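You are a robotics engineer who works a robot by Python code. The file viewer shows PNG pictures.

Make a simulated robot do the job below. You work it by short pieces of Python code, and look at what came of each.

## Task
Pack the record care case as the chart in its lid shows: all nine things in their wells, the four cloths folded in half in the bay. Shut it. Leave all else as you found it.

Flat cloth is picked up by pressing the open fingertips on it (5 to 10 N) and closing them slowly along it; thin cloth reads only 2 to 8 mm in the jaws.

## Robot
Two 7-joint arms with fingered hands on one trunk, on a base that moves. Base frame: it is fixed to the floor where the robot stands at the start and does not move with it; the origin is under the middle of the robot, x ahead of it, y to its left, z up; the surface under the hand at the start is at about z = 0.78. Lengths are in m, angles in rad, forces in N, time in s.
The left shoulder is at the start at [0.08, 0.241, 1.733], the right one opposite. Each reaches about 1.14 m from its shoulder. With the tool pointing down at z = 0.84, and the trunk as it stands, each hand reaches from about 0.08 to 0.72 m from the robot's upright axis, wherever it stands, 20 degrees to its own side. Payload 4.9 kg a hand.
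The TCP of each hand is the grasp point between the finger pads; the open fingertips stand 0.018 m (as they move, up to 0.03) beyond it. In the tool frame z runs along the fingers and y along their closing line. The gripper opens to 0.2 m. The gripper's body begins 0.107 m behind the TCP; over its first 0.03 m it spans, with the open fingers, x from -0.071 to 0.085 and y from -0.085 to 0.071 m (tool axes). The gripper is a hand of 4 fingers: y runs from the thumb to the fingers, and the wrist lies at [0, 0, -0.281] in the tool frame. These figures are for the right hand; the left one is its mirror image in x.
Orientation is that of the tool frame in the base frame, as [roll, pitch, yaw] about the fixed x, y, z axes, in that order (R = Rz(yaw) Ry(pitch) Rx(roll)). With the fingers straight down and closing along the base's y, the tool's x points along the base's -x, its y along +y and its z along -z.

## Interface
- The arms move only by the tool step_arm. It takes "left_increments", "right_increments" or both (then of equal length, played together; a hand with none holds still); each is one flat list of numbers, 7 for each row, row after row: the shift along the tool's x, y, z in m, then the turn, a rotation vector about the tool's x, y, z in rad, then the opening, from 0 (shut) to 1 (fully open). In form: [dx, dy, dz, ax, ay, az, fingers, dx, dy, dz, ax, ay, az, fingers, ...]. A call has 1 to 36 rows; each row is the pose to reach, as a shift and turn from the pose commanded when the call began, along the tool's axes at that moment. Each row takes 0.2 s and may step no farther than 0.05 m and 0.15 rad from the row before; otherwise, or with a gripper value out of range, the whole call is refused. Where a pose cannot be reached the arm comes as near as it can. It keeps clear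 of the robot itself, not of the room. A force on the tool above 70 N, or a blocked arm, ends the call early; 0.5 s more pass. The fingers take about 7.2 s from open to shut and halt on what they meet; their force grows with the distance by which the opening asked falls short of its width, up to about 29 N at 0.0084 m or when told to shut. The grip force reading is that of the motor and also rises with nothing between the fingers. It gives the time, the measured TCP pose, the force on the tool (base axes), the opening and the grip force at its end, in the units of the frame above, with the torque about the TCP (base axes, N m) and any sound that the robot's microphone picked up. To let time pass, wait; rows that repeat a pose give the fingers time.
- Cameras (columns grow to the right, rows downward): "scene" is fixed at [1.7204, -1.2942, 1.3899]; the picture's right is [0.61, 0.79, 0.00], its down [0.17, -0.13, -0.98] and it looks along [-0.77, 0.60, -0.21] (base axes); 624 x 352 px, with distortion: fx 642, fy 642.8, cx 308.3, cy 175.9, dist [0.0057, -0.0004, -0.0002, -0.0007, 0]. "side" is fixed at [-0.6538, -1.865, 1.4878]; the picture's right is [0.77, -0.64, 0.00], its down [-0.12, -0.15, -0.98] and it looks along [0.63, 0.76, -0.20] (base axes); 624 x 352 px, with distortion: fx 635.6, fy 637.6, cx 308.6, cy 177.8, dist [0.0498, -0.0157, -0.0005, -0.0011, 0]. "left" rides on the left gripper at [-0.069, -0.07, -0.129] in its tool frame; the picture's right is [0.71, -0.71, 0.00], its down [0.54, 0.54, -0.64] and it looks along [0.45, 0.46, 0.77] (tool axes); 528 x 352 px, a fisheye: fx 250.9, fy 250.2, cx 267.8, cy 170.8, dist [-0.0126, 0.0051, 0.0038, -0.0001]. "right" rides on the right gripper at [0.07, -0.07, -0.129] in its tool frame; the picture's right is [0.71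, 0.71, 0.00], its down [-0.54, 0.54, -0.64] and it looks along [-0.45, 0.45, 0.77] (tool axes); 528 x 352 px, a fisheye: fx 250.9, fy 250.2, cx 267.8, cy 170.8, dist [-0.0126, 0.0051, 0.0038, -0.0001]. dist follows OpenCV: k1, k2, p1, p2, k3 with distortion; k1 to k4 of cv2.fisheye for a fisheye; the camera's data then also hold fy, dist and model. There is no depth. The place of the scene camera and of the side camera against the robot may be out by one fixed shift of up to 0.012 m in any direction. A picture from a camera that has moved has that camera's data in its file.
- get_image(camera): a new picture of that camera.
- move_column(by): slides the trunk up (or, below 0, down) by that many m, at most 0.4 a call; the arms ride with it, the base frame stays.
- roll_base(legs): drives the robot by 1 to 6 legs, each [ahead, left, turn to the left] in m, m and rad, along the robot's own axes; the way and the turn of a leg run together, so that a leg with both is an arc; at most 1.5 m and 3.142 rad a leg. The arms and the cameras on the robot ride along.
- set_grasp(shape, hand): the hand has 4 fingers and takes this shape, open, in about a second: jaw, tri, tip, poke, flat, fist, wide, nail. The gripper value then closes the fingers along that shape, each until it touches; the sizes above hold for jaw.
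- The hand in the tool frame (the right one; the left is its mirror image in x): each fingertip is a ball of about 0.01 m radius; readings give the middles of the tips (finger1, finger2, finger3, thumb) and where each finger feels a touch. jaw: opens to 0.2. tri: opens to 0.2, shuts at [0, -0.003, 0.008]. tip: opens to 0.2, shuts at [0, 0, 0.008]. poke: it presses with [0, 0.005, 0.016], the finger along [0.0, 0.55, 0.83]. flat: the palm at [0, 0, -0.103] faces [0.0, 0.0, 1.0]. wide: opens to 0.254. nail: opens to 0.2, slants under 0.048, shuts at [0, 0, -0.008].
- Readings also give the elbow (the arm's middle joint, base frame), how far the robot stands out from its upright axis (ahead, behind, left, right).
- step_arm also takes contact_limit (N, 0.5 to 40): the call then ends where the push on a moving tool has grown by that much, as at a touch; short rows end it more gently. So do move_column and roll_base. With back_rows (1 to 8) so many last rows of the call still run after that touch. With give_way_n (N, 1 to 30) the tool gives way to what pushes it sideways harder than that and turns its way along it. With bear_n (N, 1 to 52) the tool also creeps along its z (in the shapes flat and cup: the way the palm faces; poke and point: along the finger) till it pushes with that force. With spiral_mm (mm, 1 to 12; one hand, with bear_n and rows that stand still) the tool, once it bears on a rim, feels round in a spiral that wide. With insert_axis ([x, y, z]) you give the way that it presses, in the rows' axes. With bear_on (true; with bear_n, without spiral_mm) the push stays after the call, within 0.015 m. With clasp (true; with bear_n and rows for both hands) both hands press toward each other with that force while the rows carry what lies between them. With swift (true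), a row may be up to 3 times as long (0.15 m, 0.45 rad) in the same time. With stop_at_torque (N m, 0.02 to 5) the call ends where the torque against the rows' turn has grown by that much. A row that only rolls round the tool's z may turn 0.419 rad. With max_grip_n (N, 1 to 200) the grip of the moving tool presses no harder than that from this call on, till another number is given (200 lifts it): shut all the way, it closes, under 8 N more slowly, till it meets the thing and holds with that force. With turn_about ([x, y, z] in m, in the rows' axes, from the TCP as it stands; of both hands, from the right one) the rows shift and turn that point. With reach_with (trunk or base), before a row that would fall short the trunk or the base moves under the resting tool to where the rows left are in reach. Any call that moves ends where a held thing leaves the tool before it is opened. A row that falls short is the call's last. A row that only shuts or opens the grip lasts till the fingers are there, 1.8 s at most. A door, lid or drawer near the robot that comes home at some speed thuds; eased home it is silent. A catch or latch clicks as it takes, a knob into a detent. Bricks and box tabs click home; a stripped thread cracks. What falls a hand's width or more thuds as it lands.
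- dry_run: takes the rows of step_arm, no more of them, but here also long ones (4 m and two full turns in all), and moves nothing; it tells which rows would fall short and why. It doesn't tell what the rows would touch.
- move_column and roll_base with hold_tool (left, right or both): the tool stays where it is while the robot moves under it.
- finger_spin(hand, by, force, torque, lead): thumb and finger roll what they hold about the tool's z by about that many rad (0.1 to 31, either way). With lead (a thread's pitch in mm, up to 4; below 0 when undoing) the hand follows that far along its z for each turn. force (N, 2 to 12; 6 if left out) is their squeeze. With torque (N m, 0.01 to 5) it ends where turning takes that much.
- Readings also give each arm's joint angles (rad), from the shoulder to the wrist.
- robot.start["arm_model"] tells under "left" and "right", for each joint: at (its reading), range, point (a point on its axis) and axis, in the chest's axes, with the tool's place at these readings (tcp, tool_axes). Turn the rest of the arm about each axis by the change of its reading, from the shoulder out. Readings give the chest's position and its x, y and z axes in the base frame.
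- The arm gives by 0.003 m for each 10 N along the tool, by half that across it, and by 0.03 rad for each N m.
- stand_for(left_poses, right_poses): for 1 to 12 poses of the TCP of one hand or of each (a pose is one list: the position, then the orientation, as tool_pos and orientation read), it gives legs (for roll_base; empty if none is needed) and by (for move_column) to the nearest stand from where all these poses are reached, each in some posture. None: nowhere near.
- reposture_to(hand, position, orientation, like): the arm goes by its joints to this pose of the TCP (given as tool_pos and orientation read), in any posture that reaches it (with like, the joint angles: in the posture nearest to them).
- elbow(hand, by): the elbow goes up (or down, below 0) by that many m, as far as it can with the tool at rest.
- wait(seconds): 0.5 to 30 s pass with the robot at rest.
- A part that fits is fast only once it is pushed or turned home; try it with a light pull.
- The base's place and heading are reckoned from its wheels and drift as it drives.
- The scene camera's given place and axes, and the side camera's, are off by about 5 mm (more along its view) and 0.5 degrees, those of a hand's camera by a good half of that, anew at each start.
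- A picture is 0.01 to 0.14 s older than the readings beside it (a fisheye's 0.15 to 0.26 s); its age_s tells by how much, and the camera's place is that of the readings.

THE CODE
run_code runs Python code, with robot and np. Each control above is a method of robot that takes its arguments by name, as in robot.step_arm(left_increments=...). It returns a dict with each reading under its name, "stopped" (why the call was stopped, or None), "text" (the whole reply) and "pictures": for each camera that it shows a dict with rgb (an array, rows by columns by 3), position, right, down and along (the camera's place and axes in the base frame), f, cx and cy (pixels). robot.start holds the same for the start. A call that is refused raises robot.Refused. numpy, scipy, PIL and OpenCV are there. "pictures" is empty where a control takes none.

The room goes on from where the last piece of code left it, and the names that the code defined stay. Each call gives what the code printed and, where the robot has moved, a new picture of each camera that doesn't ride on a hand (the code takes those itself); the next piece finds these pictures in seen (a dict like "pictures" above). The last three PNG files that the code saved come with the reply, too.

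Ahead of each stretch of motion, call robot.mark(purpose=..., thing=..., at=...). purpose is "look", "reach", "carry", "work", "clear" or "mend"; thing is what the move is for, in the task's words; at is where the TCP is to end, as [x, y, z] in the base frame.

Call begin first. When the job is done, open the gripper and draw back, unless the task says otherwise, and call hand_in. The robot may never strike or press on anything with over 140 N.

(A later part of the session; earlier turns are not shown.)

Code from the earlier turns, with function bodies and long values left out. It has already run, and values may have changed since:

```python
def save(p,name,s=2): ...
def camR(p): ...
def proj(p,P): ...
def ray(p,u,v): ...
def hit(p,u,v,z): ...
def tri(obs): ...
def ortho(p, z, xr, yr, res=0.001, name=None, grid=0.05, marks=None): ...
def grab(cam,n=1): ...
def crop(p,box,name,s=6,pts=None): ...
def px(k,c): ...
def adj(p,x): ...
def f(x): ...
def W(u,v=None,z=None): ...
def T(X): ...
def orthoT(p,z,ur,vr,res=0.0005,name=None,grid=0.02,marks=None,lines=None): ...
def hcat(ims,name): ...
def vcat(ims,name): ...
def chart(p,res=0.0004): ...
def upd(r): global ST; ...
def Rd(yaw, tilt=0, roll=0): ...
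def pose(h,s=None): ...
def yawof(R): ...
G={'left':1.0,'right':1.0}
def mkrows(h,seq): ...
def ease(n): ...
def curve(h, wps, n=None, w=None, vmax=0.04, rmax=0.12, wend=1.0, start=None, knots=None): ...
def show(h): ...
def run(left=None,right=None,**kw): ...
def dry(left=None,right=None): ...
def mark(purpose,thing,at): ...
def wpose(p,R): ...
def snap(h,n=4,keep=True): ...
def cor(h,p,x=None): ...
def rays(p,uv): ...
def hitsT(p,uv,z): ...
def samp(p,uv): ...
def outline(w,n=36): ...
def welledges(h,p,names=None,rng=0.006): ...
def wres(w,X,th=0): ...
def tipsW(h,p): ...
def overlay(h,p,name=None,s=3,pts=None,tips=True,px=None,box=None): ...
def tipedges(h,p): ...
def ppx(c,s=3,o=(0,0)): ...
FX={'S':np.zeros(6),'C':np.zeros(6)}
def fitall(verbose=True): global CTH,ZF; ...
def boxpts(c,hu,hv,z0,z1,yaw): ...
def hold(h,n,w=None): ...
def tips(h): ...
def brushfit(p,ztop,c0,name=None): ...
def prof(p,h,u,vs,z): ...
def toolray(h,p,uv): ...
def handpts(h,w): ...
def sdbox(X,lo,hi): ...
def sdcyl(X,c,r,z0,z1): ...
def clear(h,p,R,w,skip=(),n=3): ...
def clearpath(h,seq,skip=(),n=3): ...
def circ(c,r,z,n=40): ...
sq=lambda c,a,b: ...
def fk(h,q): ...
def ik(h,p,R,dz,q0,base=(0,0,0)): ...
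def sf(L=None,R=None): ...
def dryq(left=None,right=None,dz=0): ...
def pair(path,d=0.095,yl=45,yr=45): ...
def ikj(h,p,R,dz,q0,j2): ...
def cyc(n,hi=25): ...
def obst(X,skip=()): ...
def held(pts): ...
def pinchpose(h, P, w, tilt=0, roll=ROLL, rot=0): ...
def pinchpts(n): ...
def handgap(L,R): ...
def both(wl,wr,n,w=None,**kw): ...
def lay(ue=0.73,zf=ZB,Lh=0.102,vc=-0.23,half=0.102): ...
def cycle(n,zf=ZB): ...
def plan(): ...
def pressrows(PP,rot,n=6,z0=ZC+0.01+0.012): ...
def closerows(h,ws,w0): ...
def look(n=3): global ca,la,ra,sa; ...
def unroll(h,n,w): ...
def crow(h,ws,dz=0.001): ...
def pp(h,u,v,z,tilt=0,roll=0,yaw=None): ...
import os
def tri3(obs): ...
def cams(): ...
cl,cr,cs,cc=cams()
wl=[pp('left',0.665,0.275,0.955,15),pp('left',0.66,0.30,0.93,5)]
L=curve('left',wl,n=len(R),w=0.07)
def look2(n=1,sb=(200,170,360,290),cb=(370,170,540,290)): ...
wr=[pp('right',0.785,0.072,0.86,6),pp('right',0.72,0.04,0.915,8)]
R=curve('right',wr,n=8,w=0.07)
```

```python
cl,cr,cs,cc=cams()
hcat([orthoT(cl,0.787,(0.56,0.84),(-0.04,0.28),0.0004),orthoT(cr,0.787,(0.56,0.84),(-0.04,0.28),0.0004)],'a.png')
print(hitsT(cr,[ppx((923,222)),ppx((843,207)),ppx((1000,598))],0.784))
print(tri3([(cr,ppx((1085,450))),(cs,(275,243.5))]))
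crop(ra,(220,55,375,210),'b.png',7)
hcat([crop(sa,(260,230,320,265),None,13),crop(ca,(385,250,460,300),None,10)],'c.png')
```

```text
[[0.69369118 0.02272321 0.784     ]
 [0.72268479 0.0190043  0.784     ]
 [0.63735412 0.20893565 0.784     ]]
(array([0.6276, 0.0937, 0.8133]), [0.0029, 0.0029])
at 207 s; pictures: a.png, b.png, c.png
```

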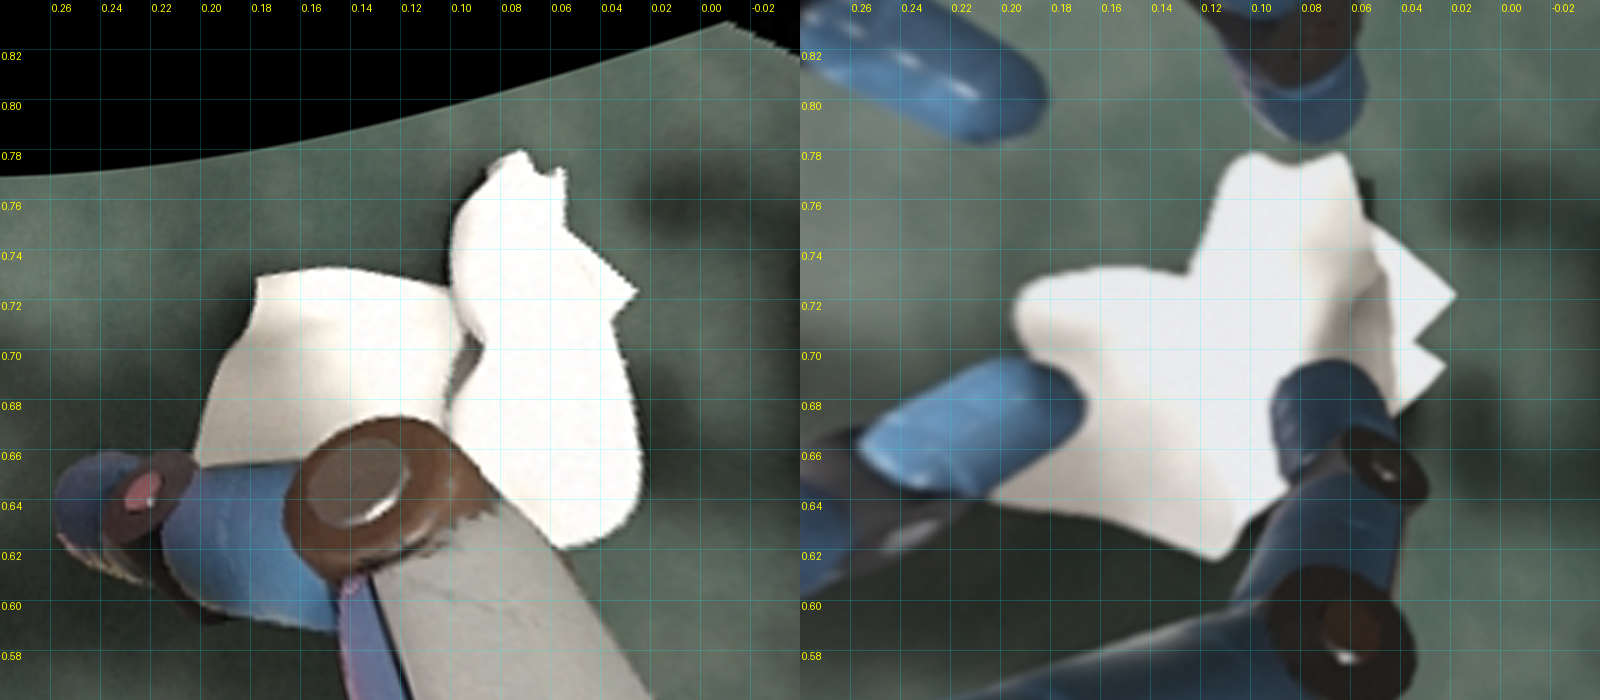

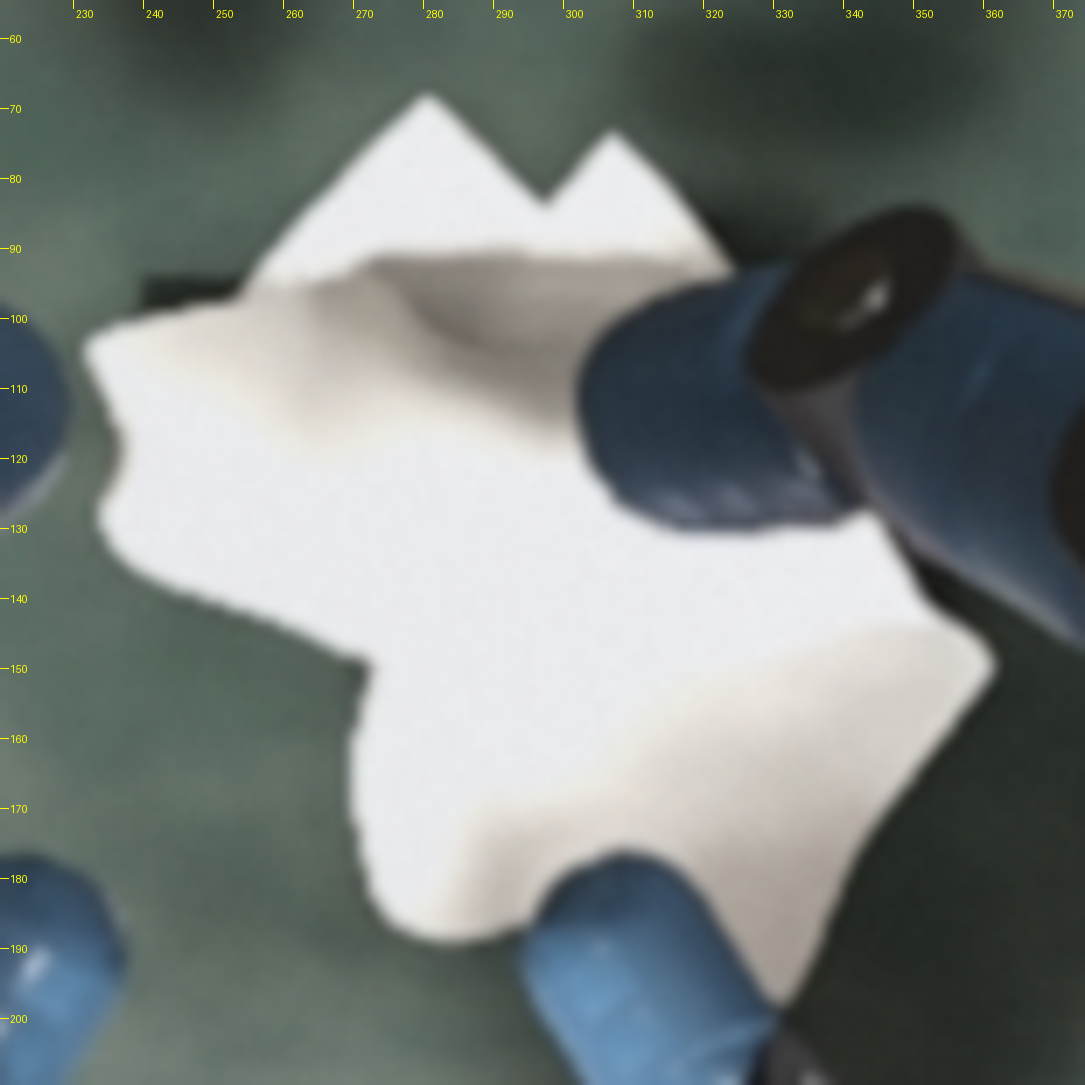

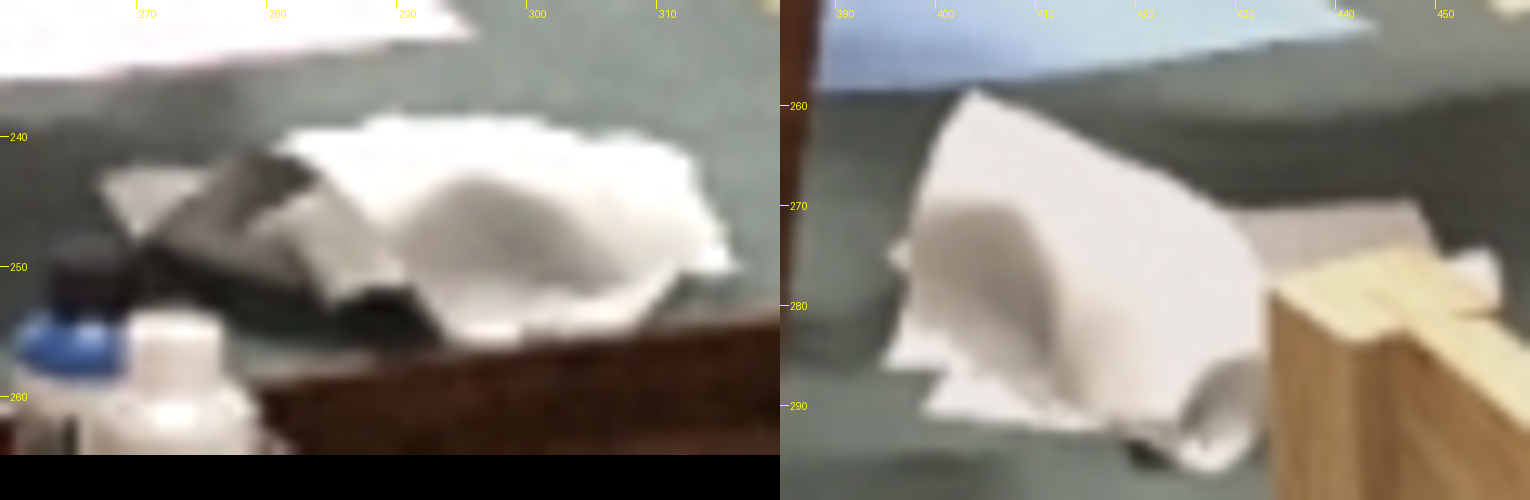

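```python
wl=[pp('left',0.666,0.20,0.87,1,yaw=36),pp('left',0.667,0.168,0.825,0,yaw=33),pp('left',0.667,0.167,0.806,0,yaw=33)]
wr=[pp('right',0.70,-0.015,0.92,10)]
L=curve('left',wl,n=11,w=0.06); R=curve('right',wr,n=6); R+= [R[-1]]*(len(L)-len(R))
print(len(L),handgap(L,R)); clearpath('right',R); dry(L,R)
mark('mend','white cloth',wl[-1][0])
r=run(L,R)
r=upd(robot.wait(seconds=0.5))
look2()
```

```text
11 (0.0591, 9)
clear [('lid', (0.025, 3)), ('lwall', (0.0925, 5)), ('back', (0.104, 5))]
every row is in reach
left fingertips at the last pose, as now bent (base frame): [[0.73, -0.036, 0.807], [0.675, -0.004, 0.807], [0.643, -0.059, 0.807], [0.698, -0.09, 0.807]]
right fingertips at the last pose, as now bent (base frame): [[0.621, -0.251, 0.914], [0.641, -0.191, 0.914], [0.7, -0.21, 0.925], [0.681, -0.27, 0.926]]
t 209.9 stopped: None ["left joints allow a turn about the tool's z of: [5.585, -1.047]", "right joints allow a turn about the tool's z of: [1.571, -0.873]"]
left T [0.6676 0.1668 0.8148] yaw 33.2 z [ 0.001 -0.006 -1.   ] w 0.0602 gf 0.0 F [-0.9  0.   0.2] tq [ 0.12 -0.23  0.08] q [-0.803, 0.564, 0.592, 1.25, -0.3, -1.721, 2.075]
right T [ 0.6984 -0.0155  0.9273] yaw 45.6 z [ 0.173 -0.003 -0.985] w 0.0696 gf 0.0 F [ 0.5  1.  -0.2] tq [-0.14  0.11 -0.17] q [-0.667, 0.353, 0.752, 1.876, -0.304, -1.944, -2.257]
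at 210 s; pictures: scene, side, a.png, b.png, c.png
```

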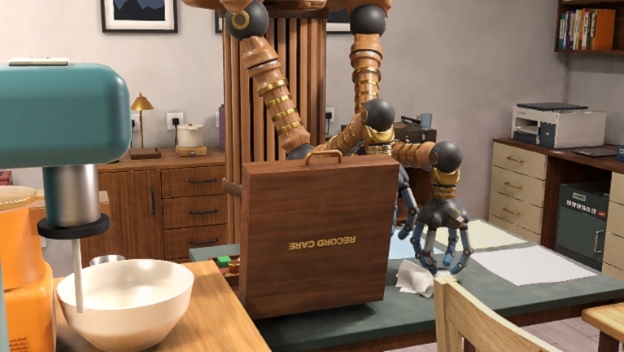

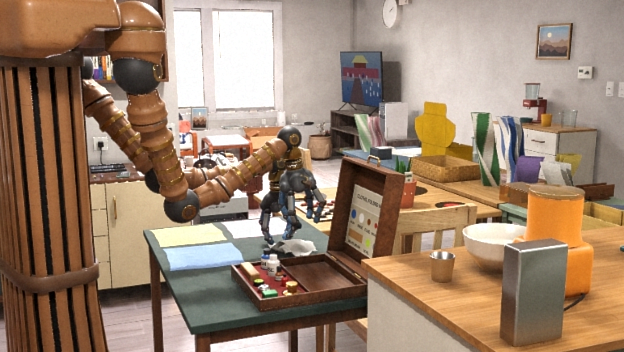

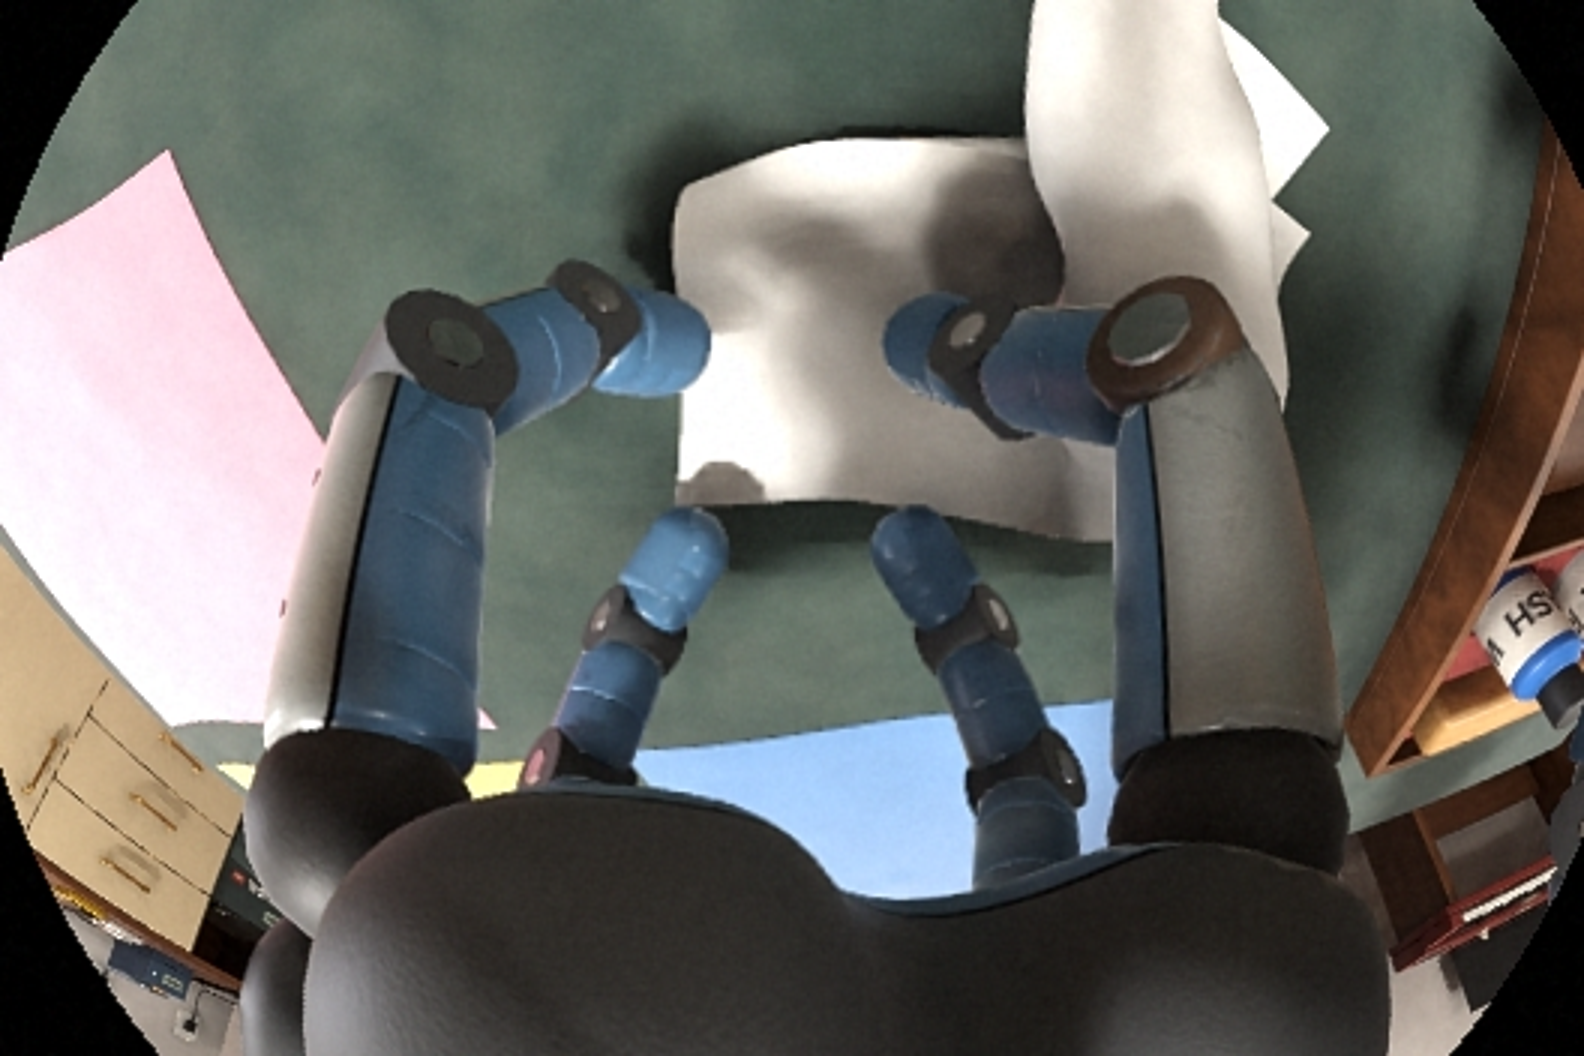

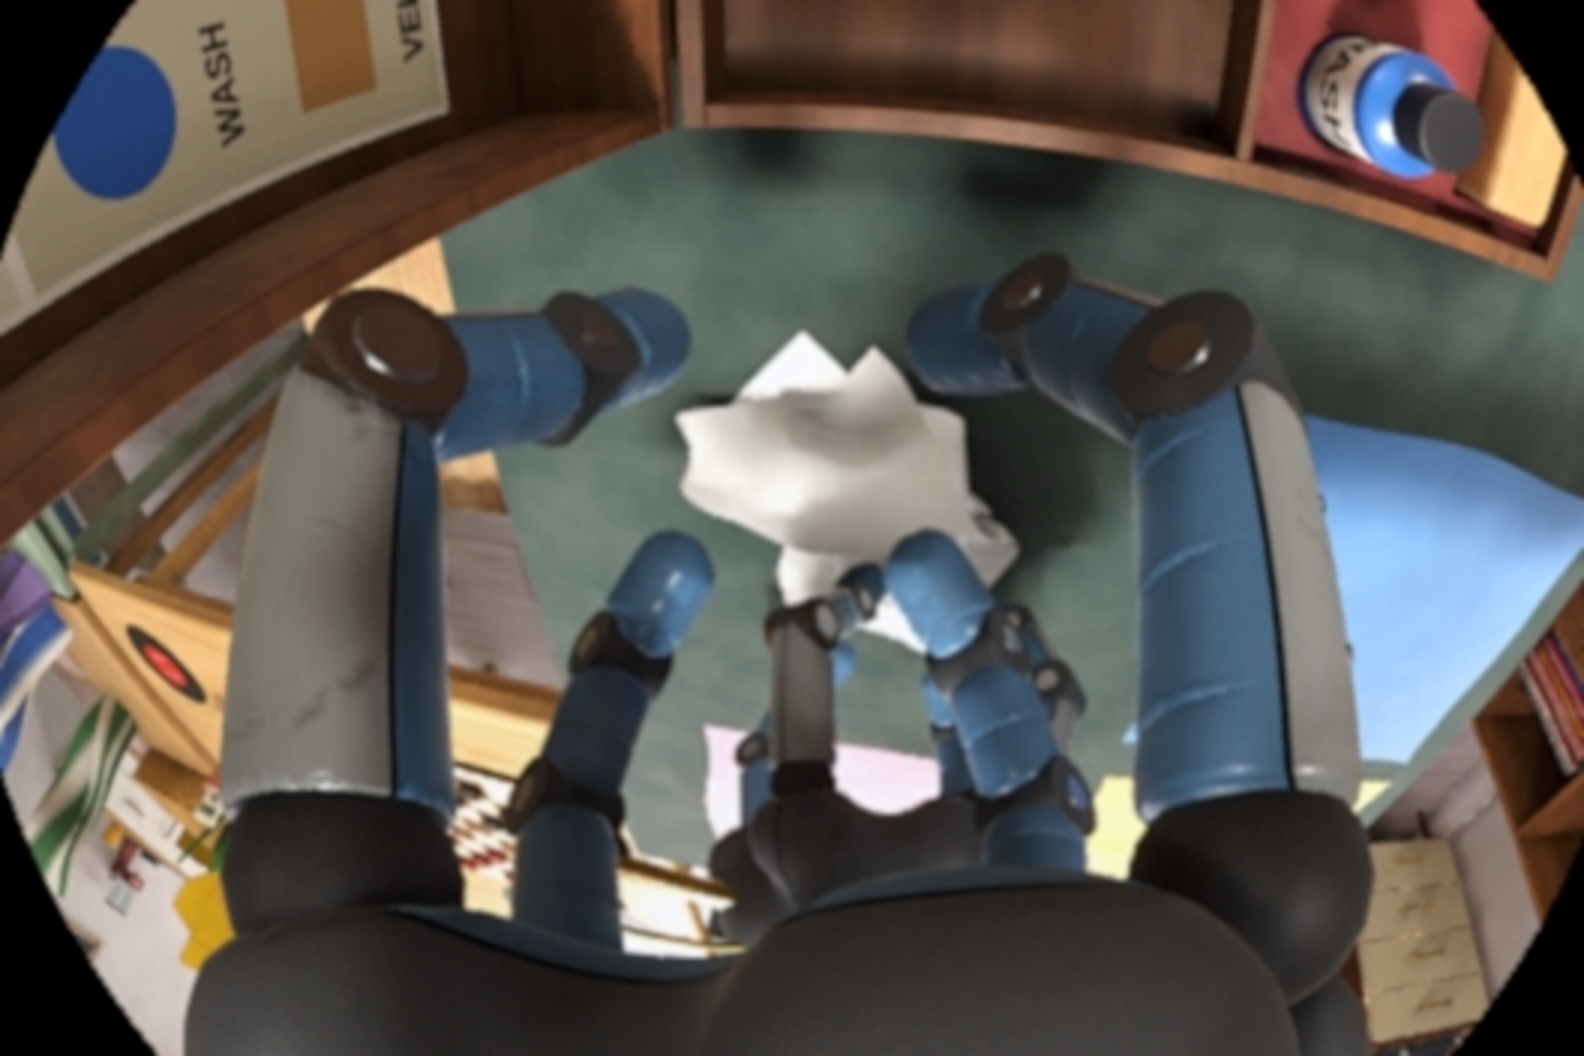

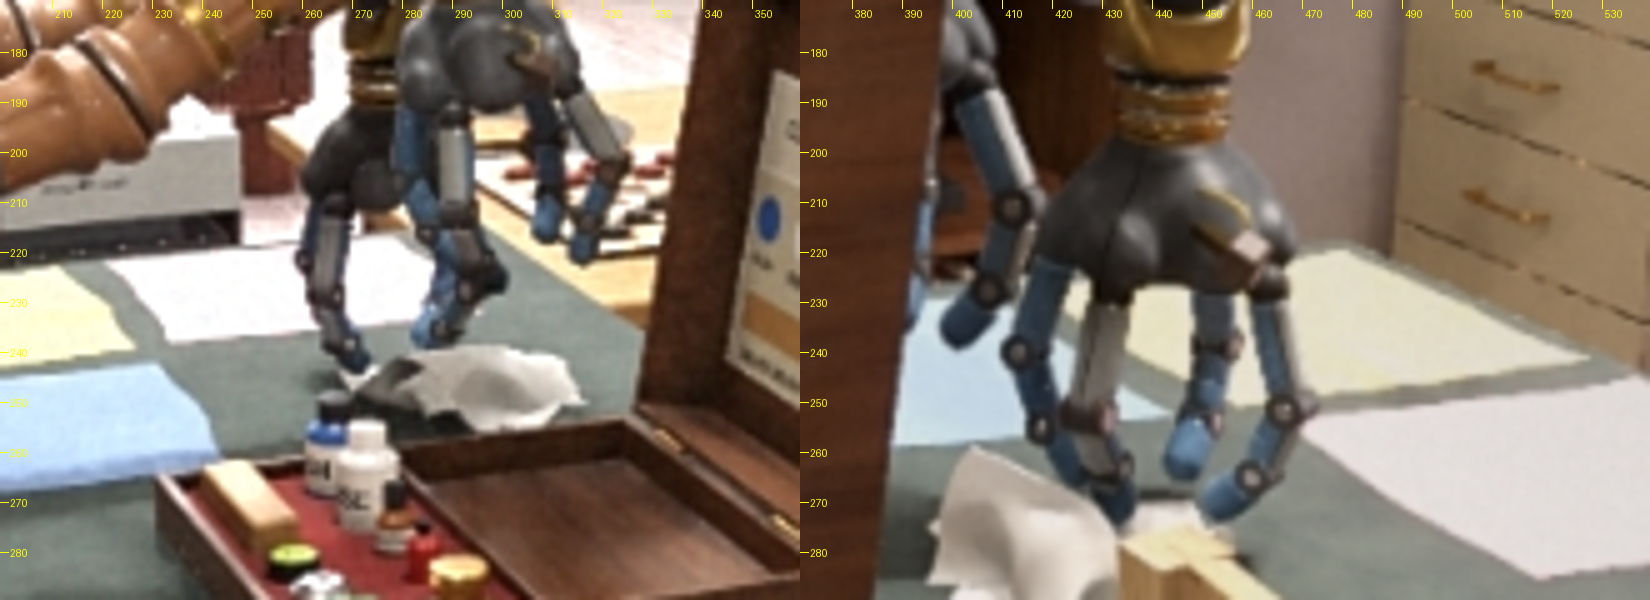

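```python
cl,cr,cs,cc=cams()
tp=tips('left'); print(tp.round(4))
hcat([orthoT(cl,z,(0.60,0.75),(0.09,0.24),0.0002,marks=[(t[0],t[1],0.01) for t in tp]) for z in (0.783,0.792)],'a.png')
os.remove('b.png'); os.remove('c.png')
```

```text
tips [[-0.0402, 0.0003, 0.0081], [0.0002, 0.0404, 0.008], [0.0402, 0.0002, 0.008], [-0.0014, -0.0386, 0.0079]]
[[0.701  0.189  0.8065]
 [0.6453 0.2004 0.8065]
 [0.6338 0.1448 0.8068]
 [0.6899 0.1352 0.807 ]]
at 210 s; pictures: a.png
```

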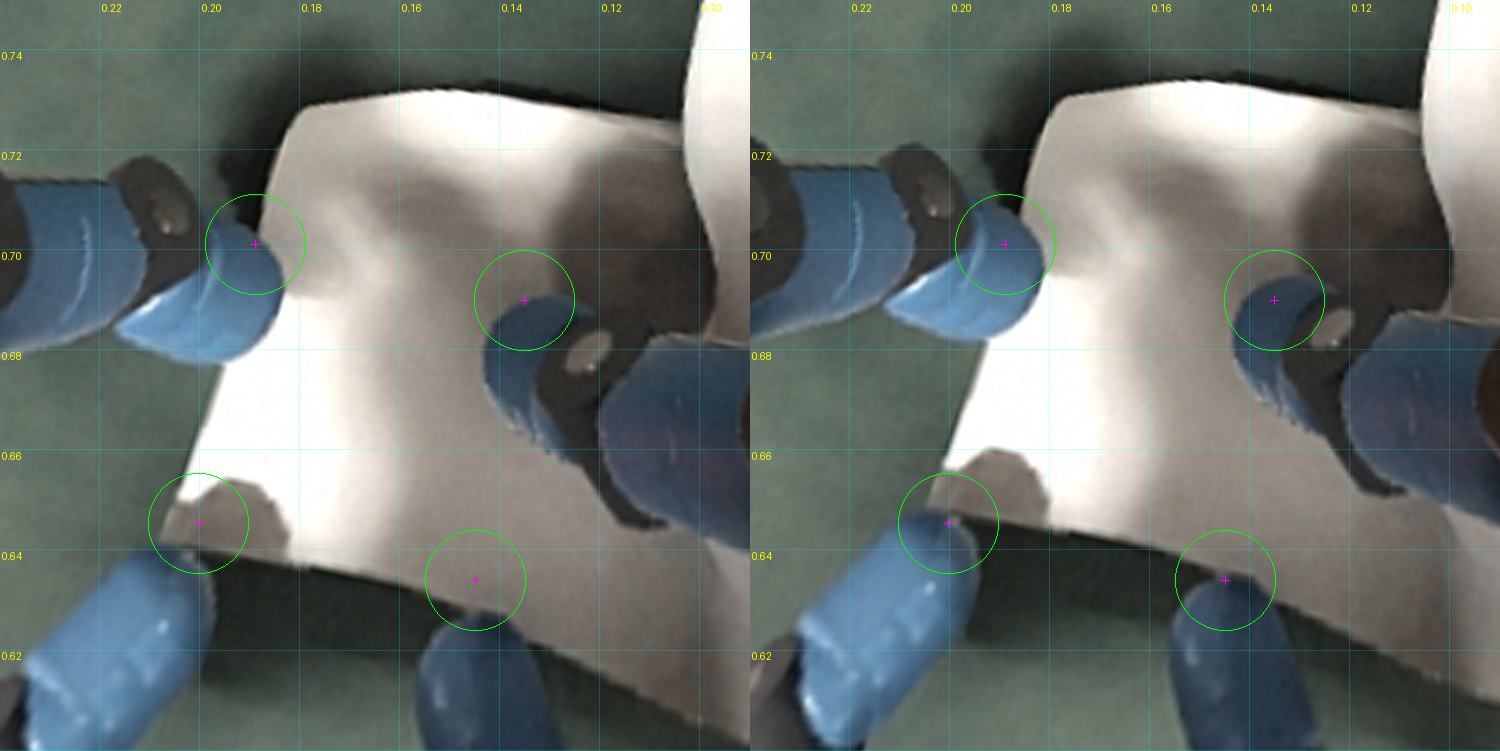

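```python
p,Rr=pp('left',0.670,0.161,0.797,0,yaw=33)
p0=pose('left')[0]
L=[((p0+p)/2,Rr,0.054/0.2),(p,Rr,0.054/0.2)]+[(p,Rr,0.054/0.2)]*6
mark('mend','white cloth',p)
r=run(L,None,bear_n=8); print(r.get('left_touch'),r.get('left_mean force'),r['left_fingertips'])
if r['left_contact_force'][2]>5:
    r=run(hold('left',2,0),None,bear_n=8); print(r.get('left_touch'),r.get('left_mean force'),r['left_fingertips'])
look2()
```

```text
t 212.5 stopped: None ["left joints allow a turn about the tool's z of: [5.585, -1.047]"]
left T [0.6704 0.1614 0.8002] yaw 32.9 z [ 0.003 -0.    -1.   ] w 0.0536 gf 0.0 F [-0.6  1.   8.2] tq [ 0.14 -0.04  0.25] q [-0.799, 0.569, 0.586, 1.201, -0.304, -1.679, 2.084]
None [-0.66, 0.68, 5.63] [[-0.0356, 0.0008, 0.0082], [0.0008, 0.0367, 0.0081], [0.0348, 0.0002, 0.0078], [0.0001, -0.0372, 0.0075]]
t 215.7 stopped: None ["left joints allow a turn about the tool's z of: [5.585, -1.047]"]
left T [0.6713 0.1609 0.7998] yaw 32.9 z [ 0.005  0.001 -1.   ] w 0.0136 gf 20.1 F [-0.9  0.4  7.4] tq [ 0.02 -0.39  0.23] q [-0.799, 0.569, 0.585, 1.199, -0.305, -1.676, 2.084]
None [-0.67, 0.58, 7.4] [[-0.01, 0.0016, 0.0067], [-0.0002, 0.014, 0.0039], [0.014, 0.0015, 0.0057], [-0.0005, -0.0111, 0.0062]]
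at 216 s; pictures: scene, side, a.png, b.png, c.png
```

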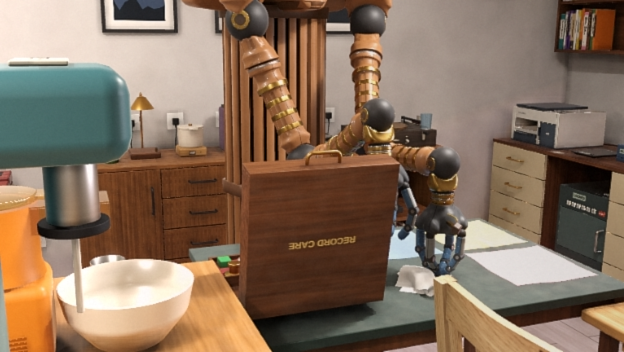

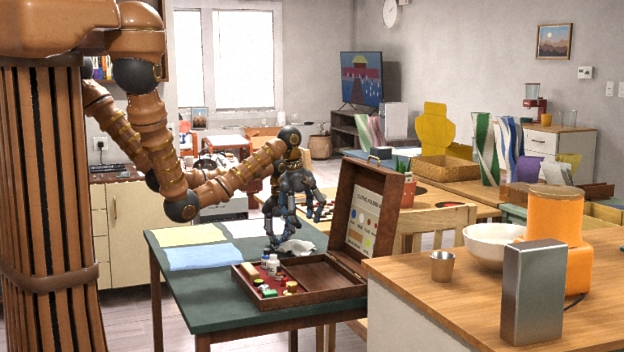

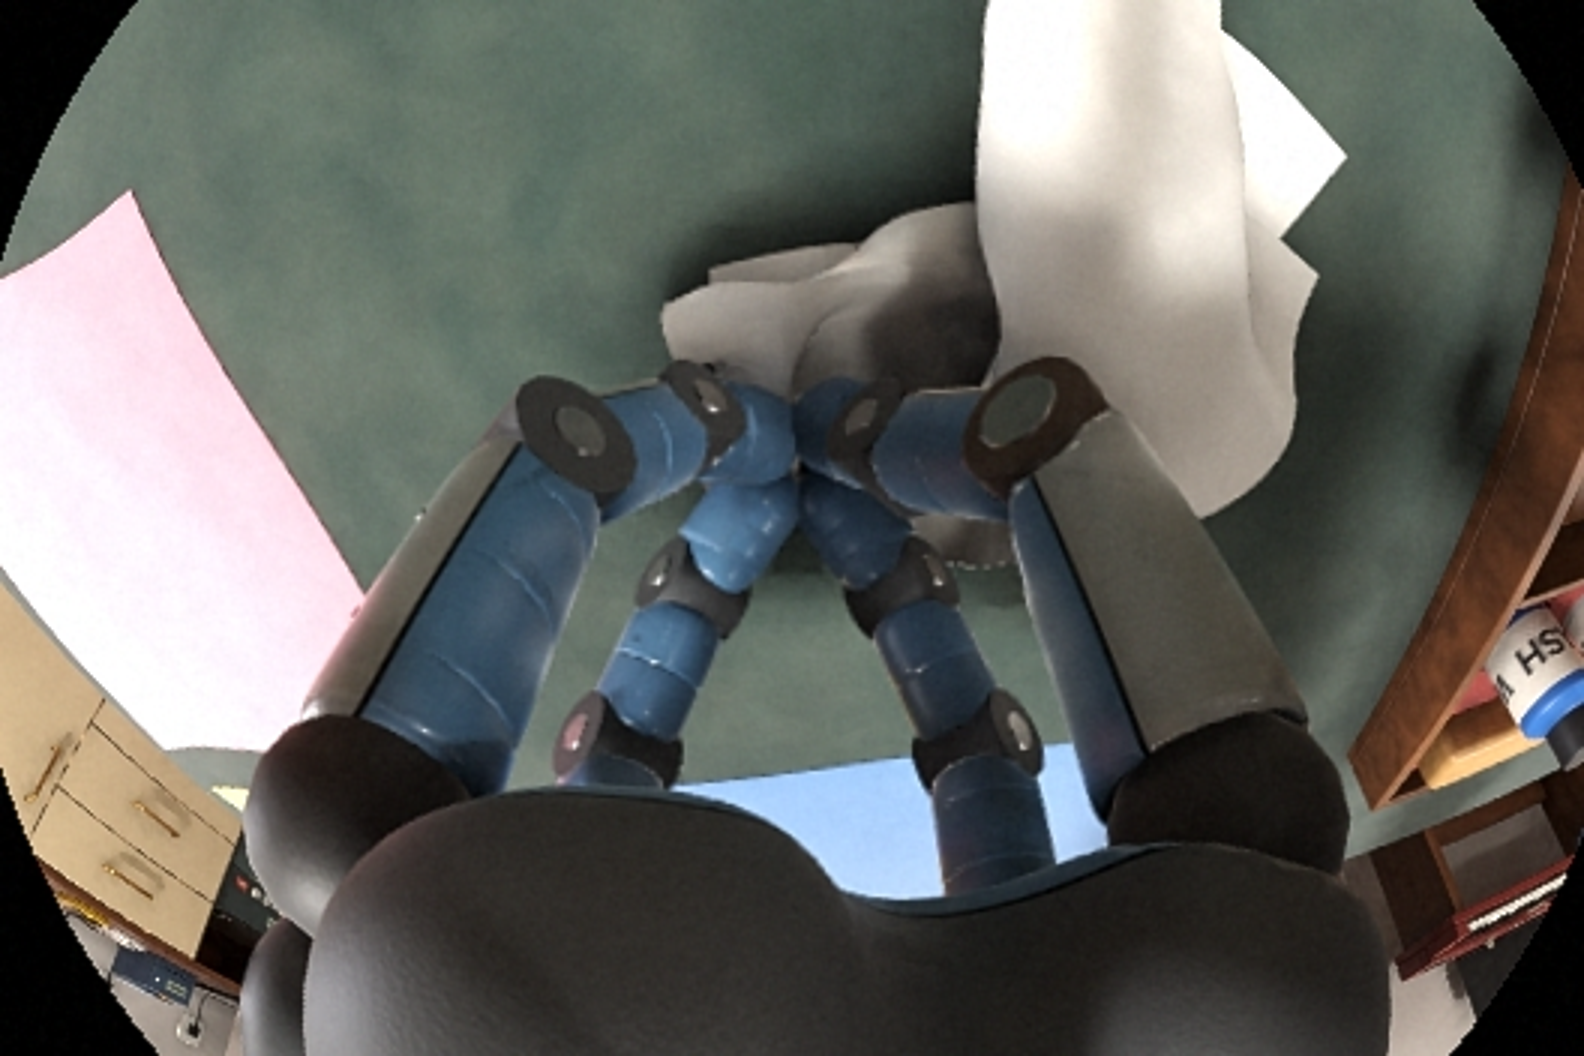

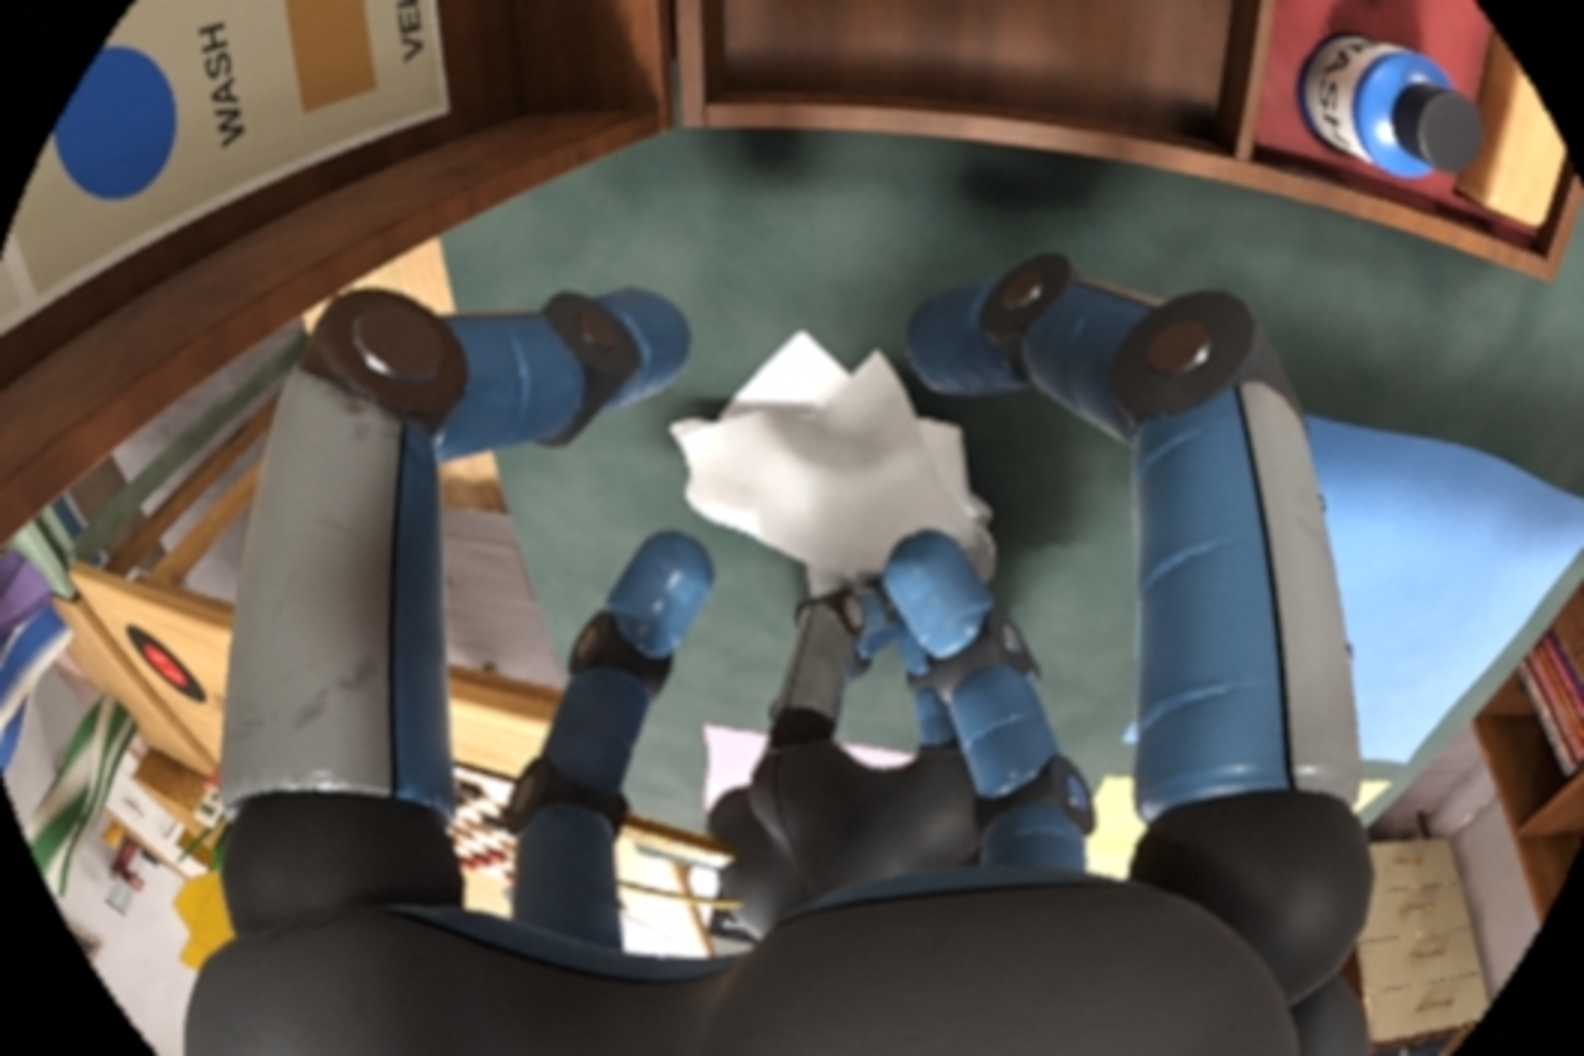

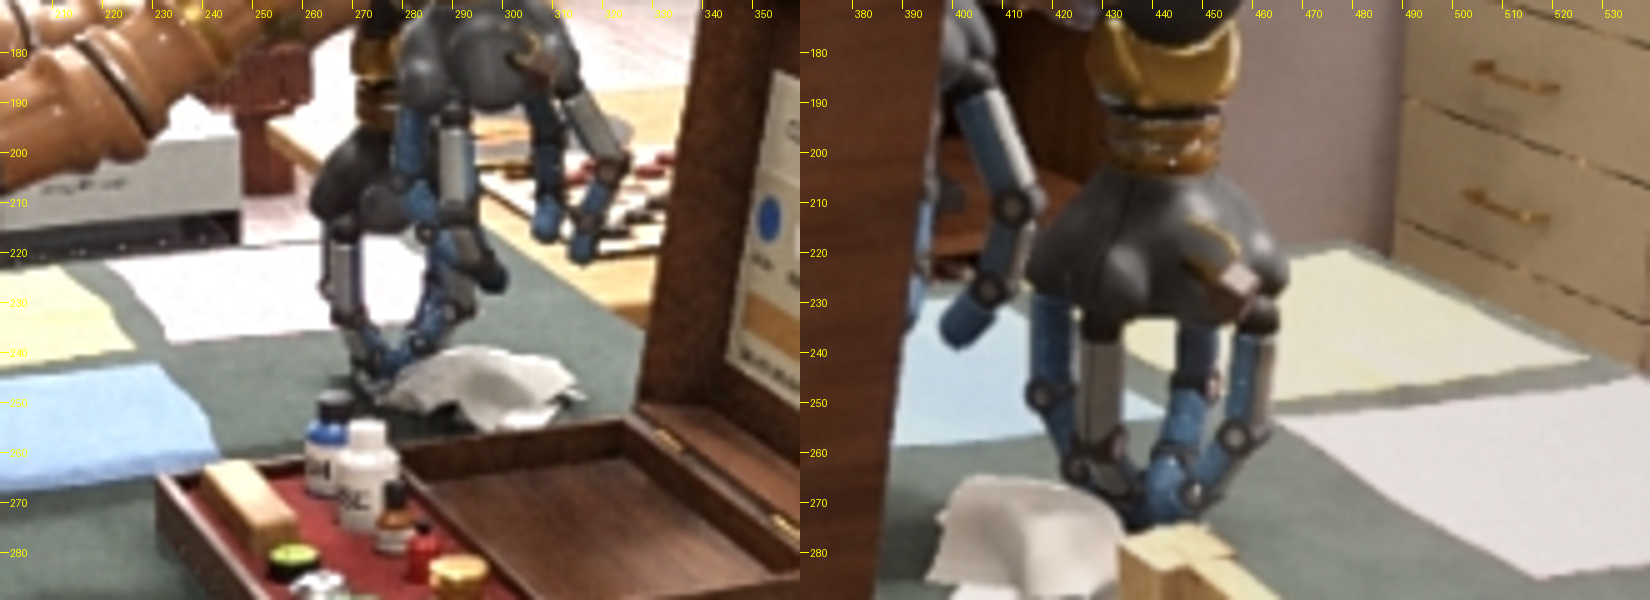

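```python
wl=[pp('left',0.664,0.17,0.815,0,yaw=33),pp('left',0.60,0.265,0.83,0,yaw=40)]
L=curve('left',wl,n=10); dry(L,None)
mark('mend','white cloth',wl[-1][0])
r=run(L,None); print(r['left_fingertips'])
r=upd(robot.wait(seconds=0.5))
look2()
```

```text
every row is in reach
left fingertips at the last pose, as now bent (base frame): [[0.66, 0.073, 0.828], [0.646, 0.08, 0.829], [0.638, 0.064, 0.829], [0.656, 0.057, 0.828]]
t 218.8 stopped: None ["left joints allow a turn about the tool's z of: [5.411, -1.571]"]
left T [0.5981 0.2658 0.8339] yaw 40.0 z [-0.005  0.003 -1.   ] w 0.0136 gf 20.2 F [-1.5  0.6  0.9] tq [-0.03 -0.42  0.11] q [-0.778, 0.401, 0.651, 1.55, -0.255, -1.868, 2.046]
[[-0.01, 0.0016, 0.0067], [0.0016, 0.0131, 0.0043], [0.0134, 0.0016, 0.0048], [-0.0005, -0.0111, 0.0062]]
at 223 s; pictures: scene, side, a.png, b.png, c.png
```

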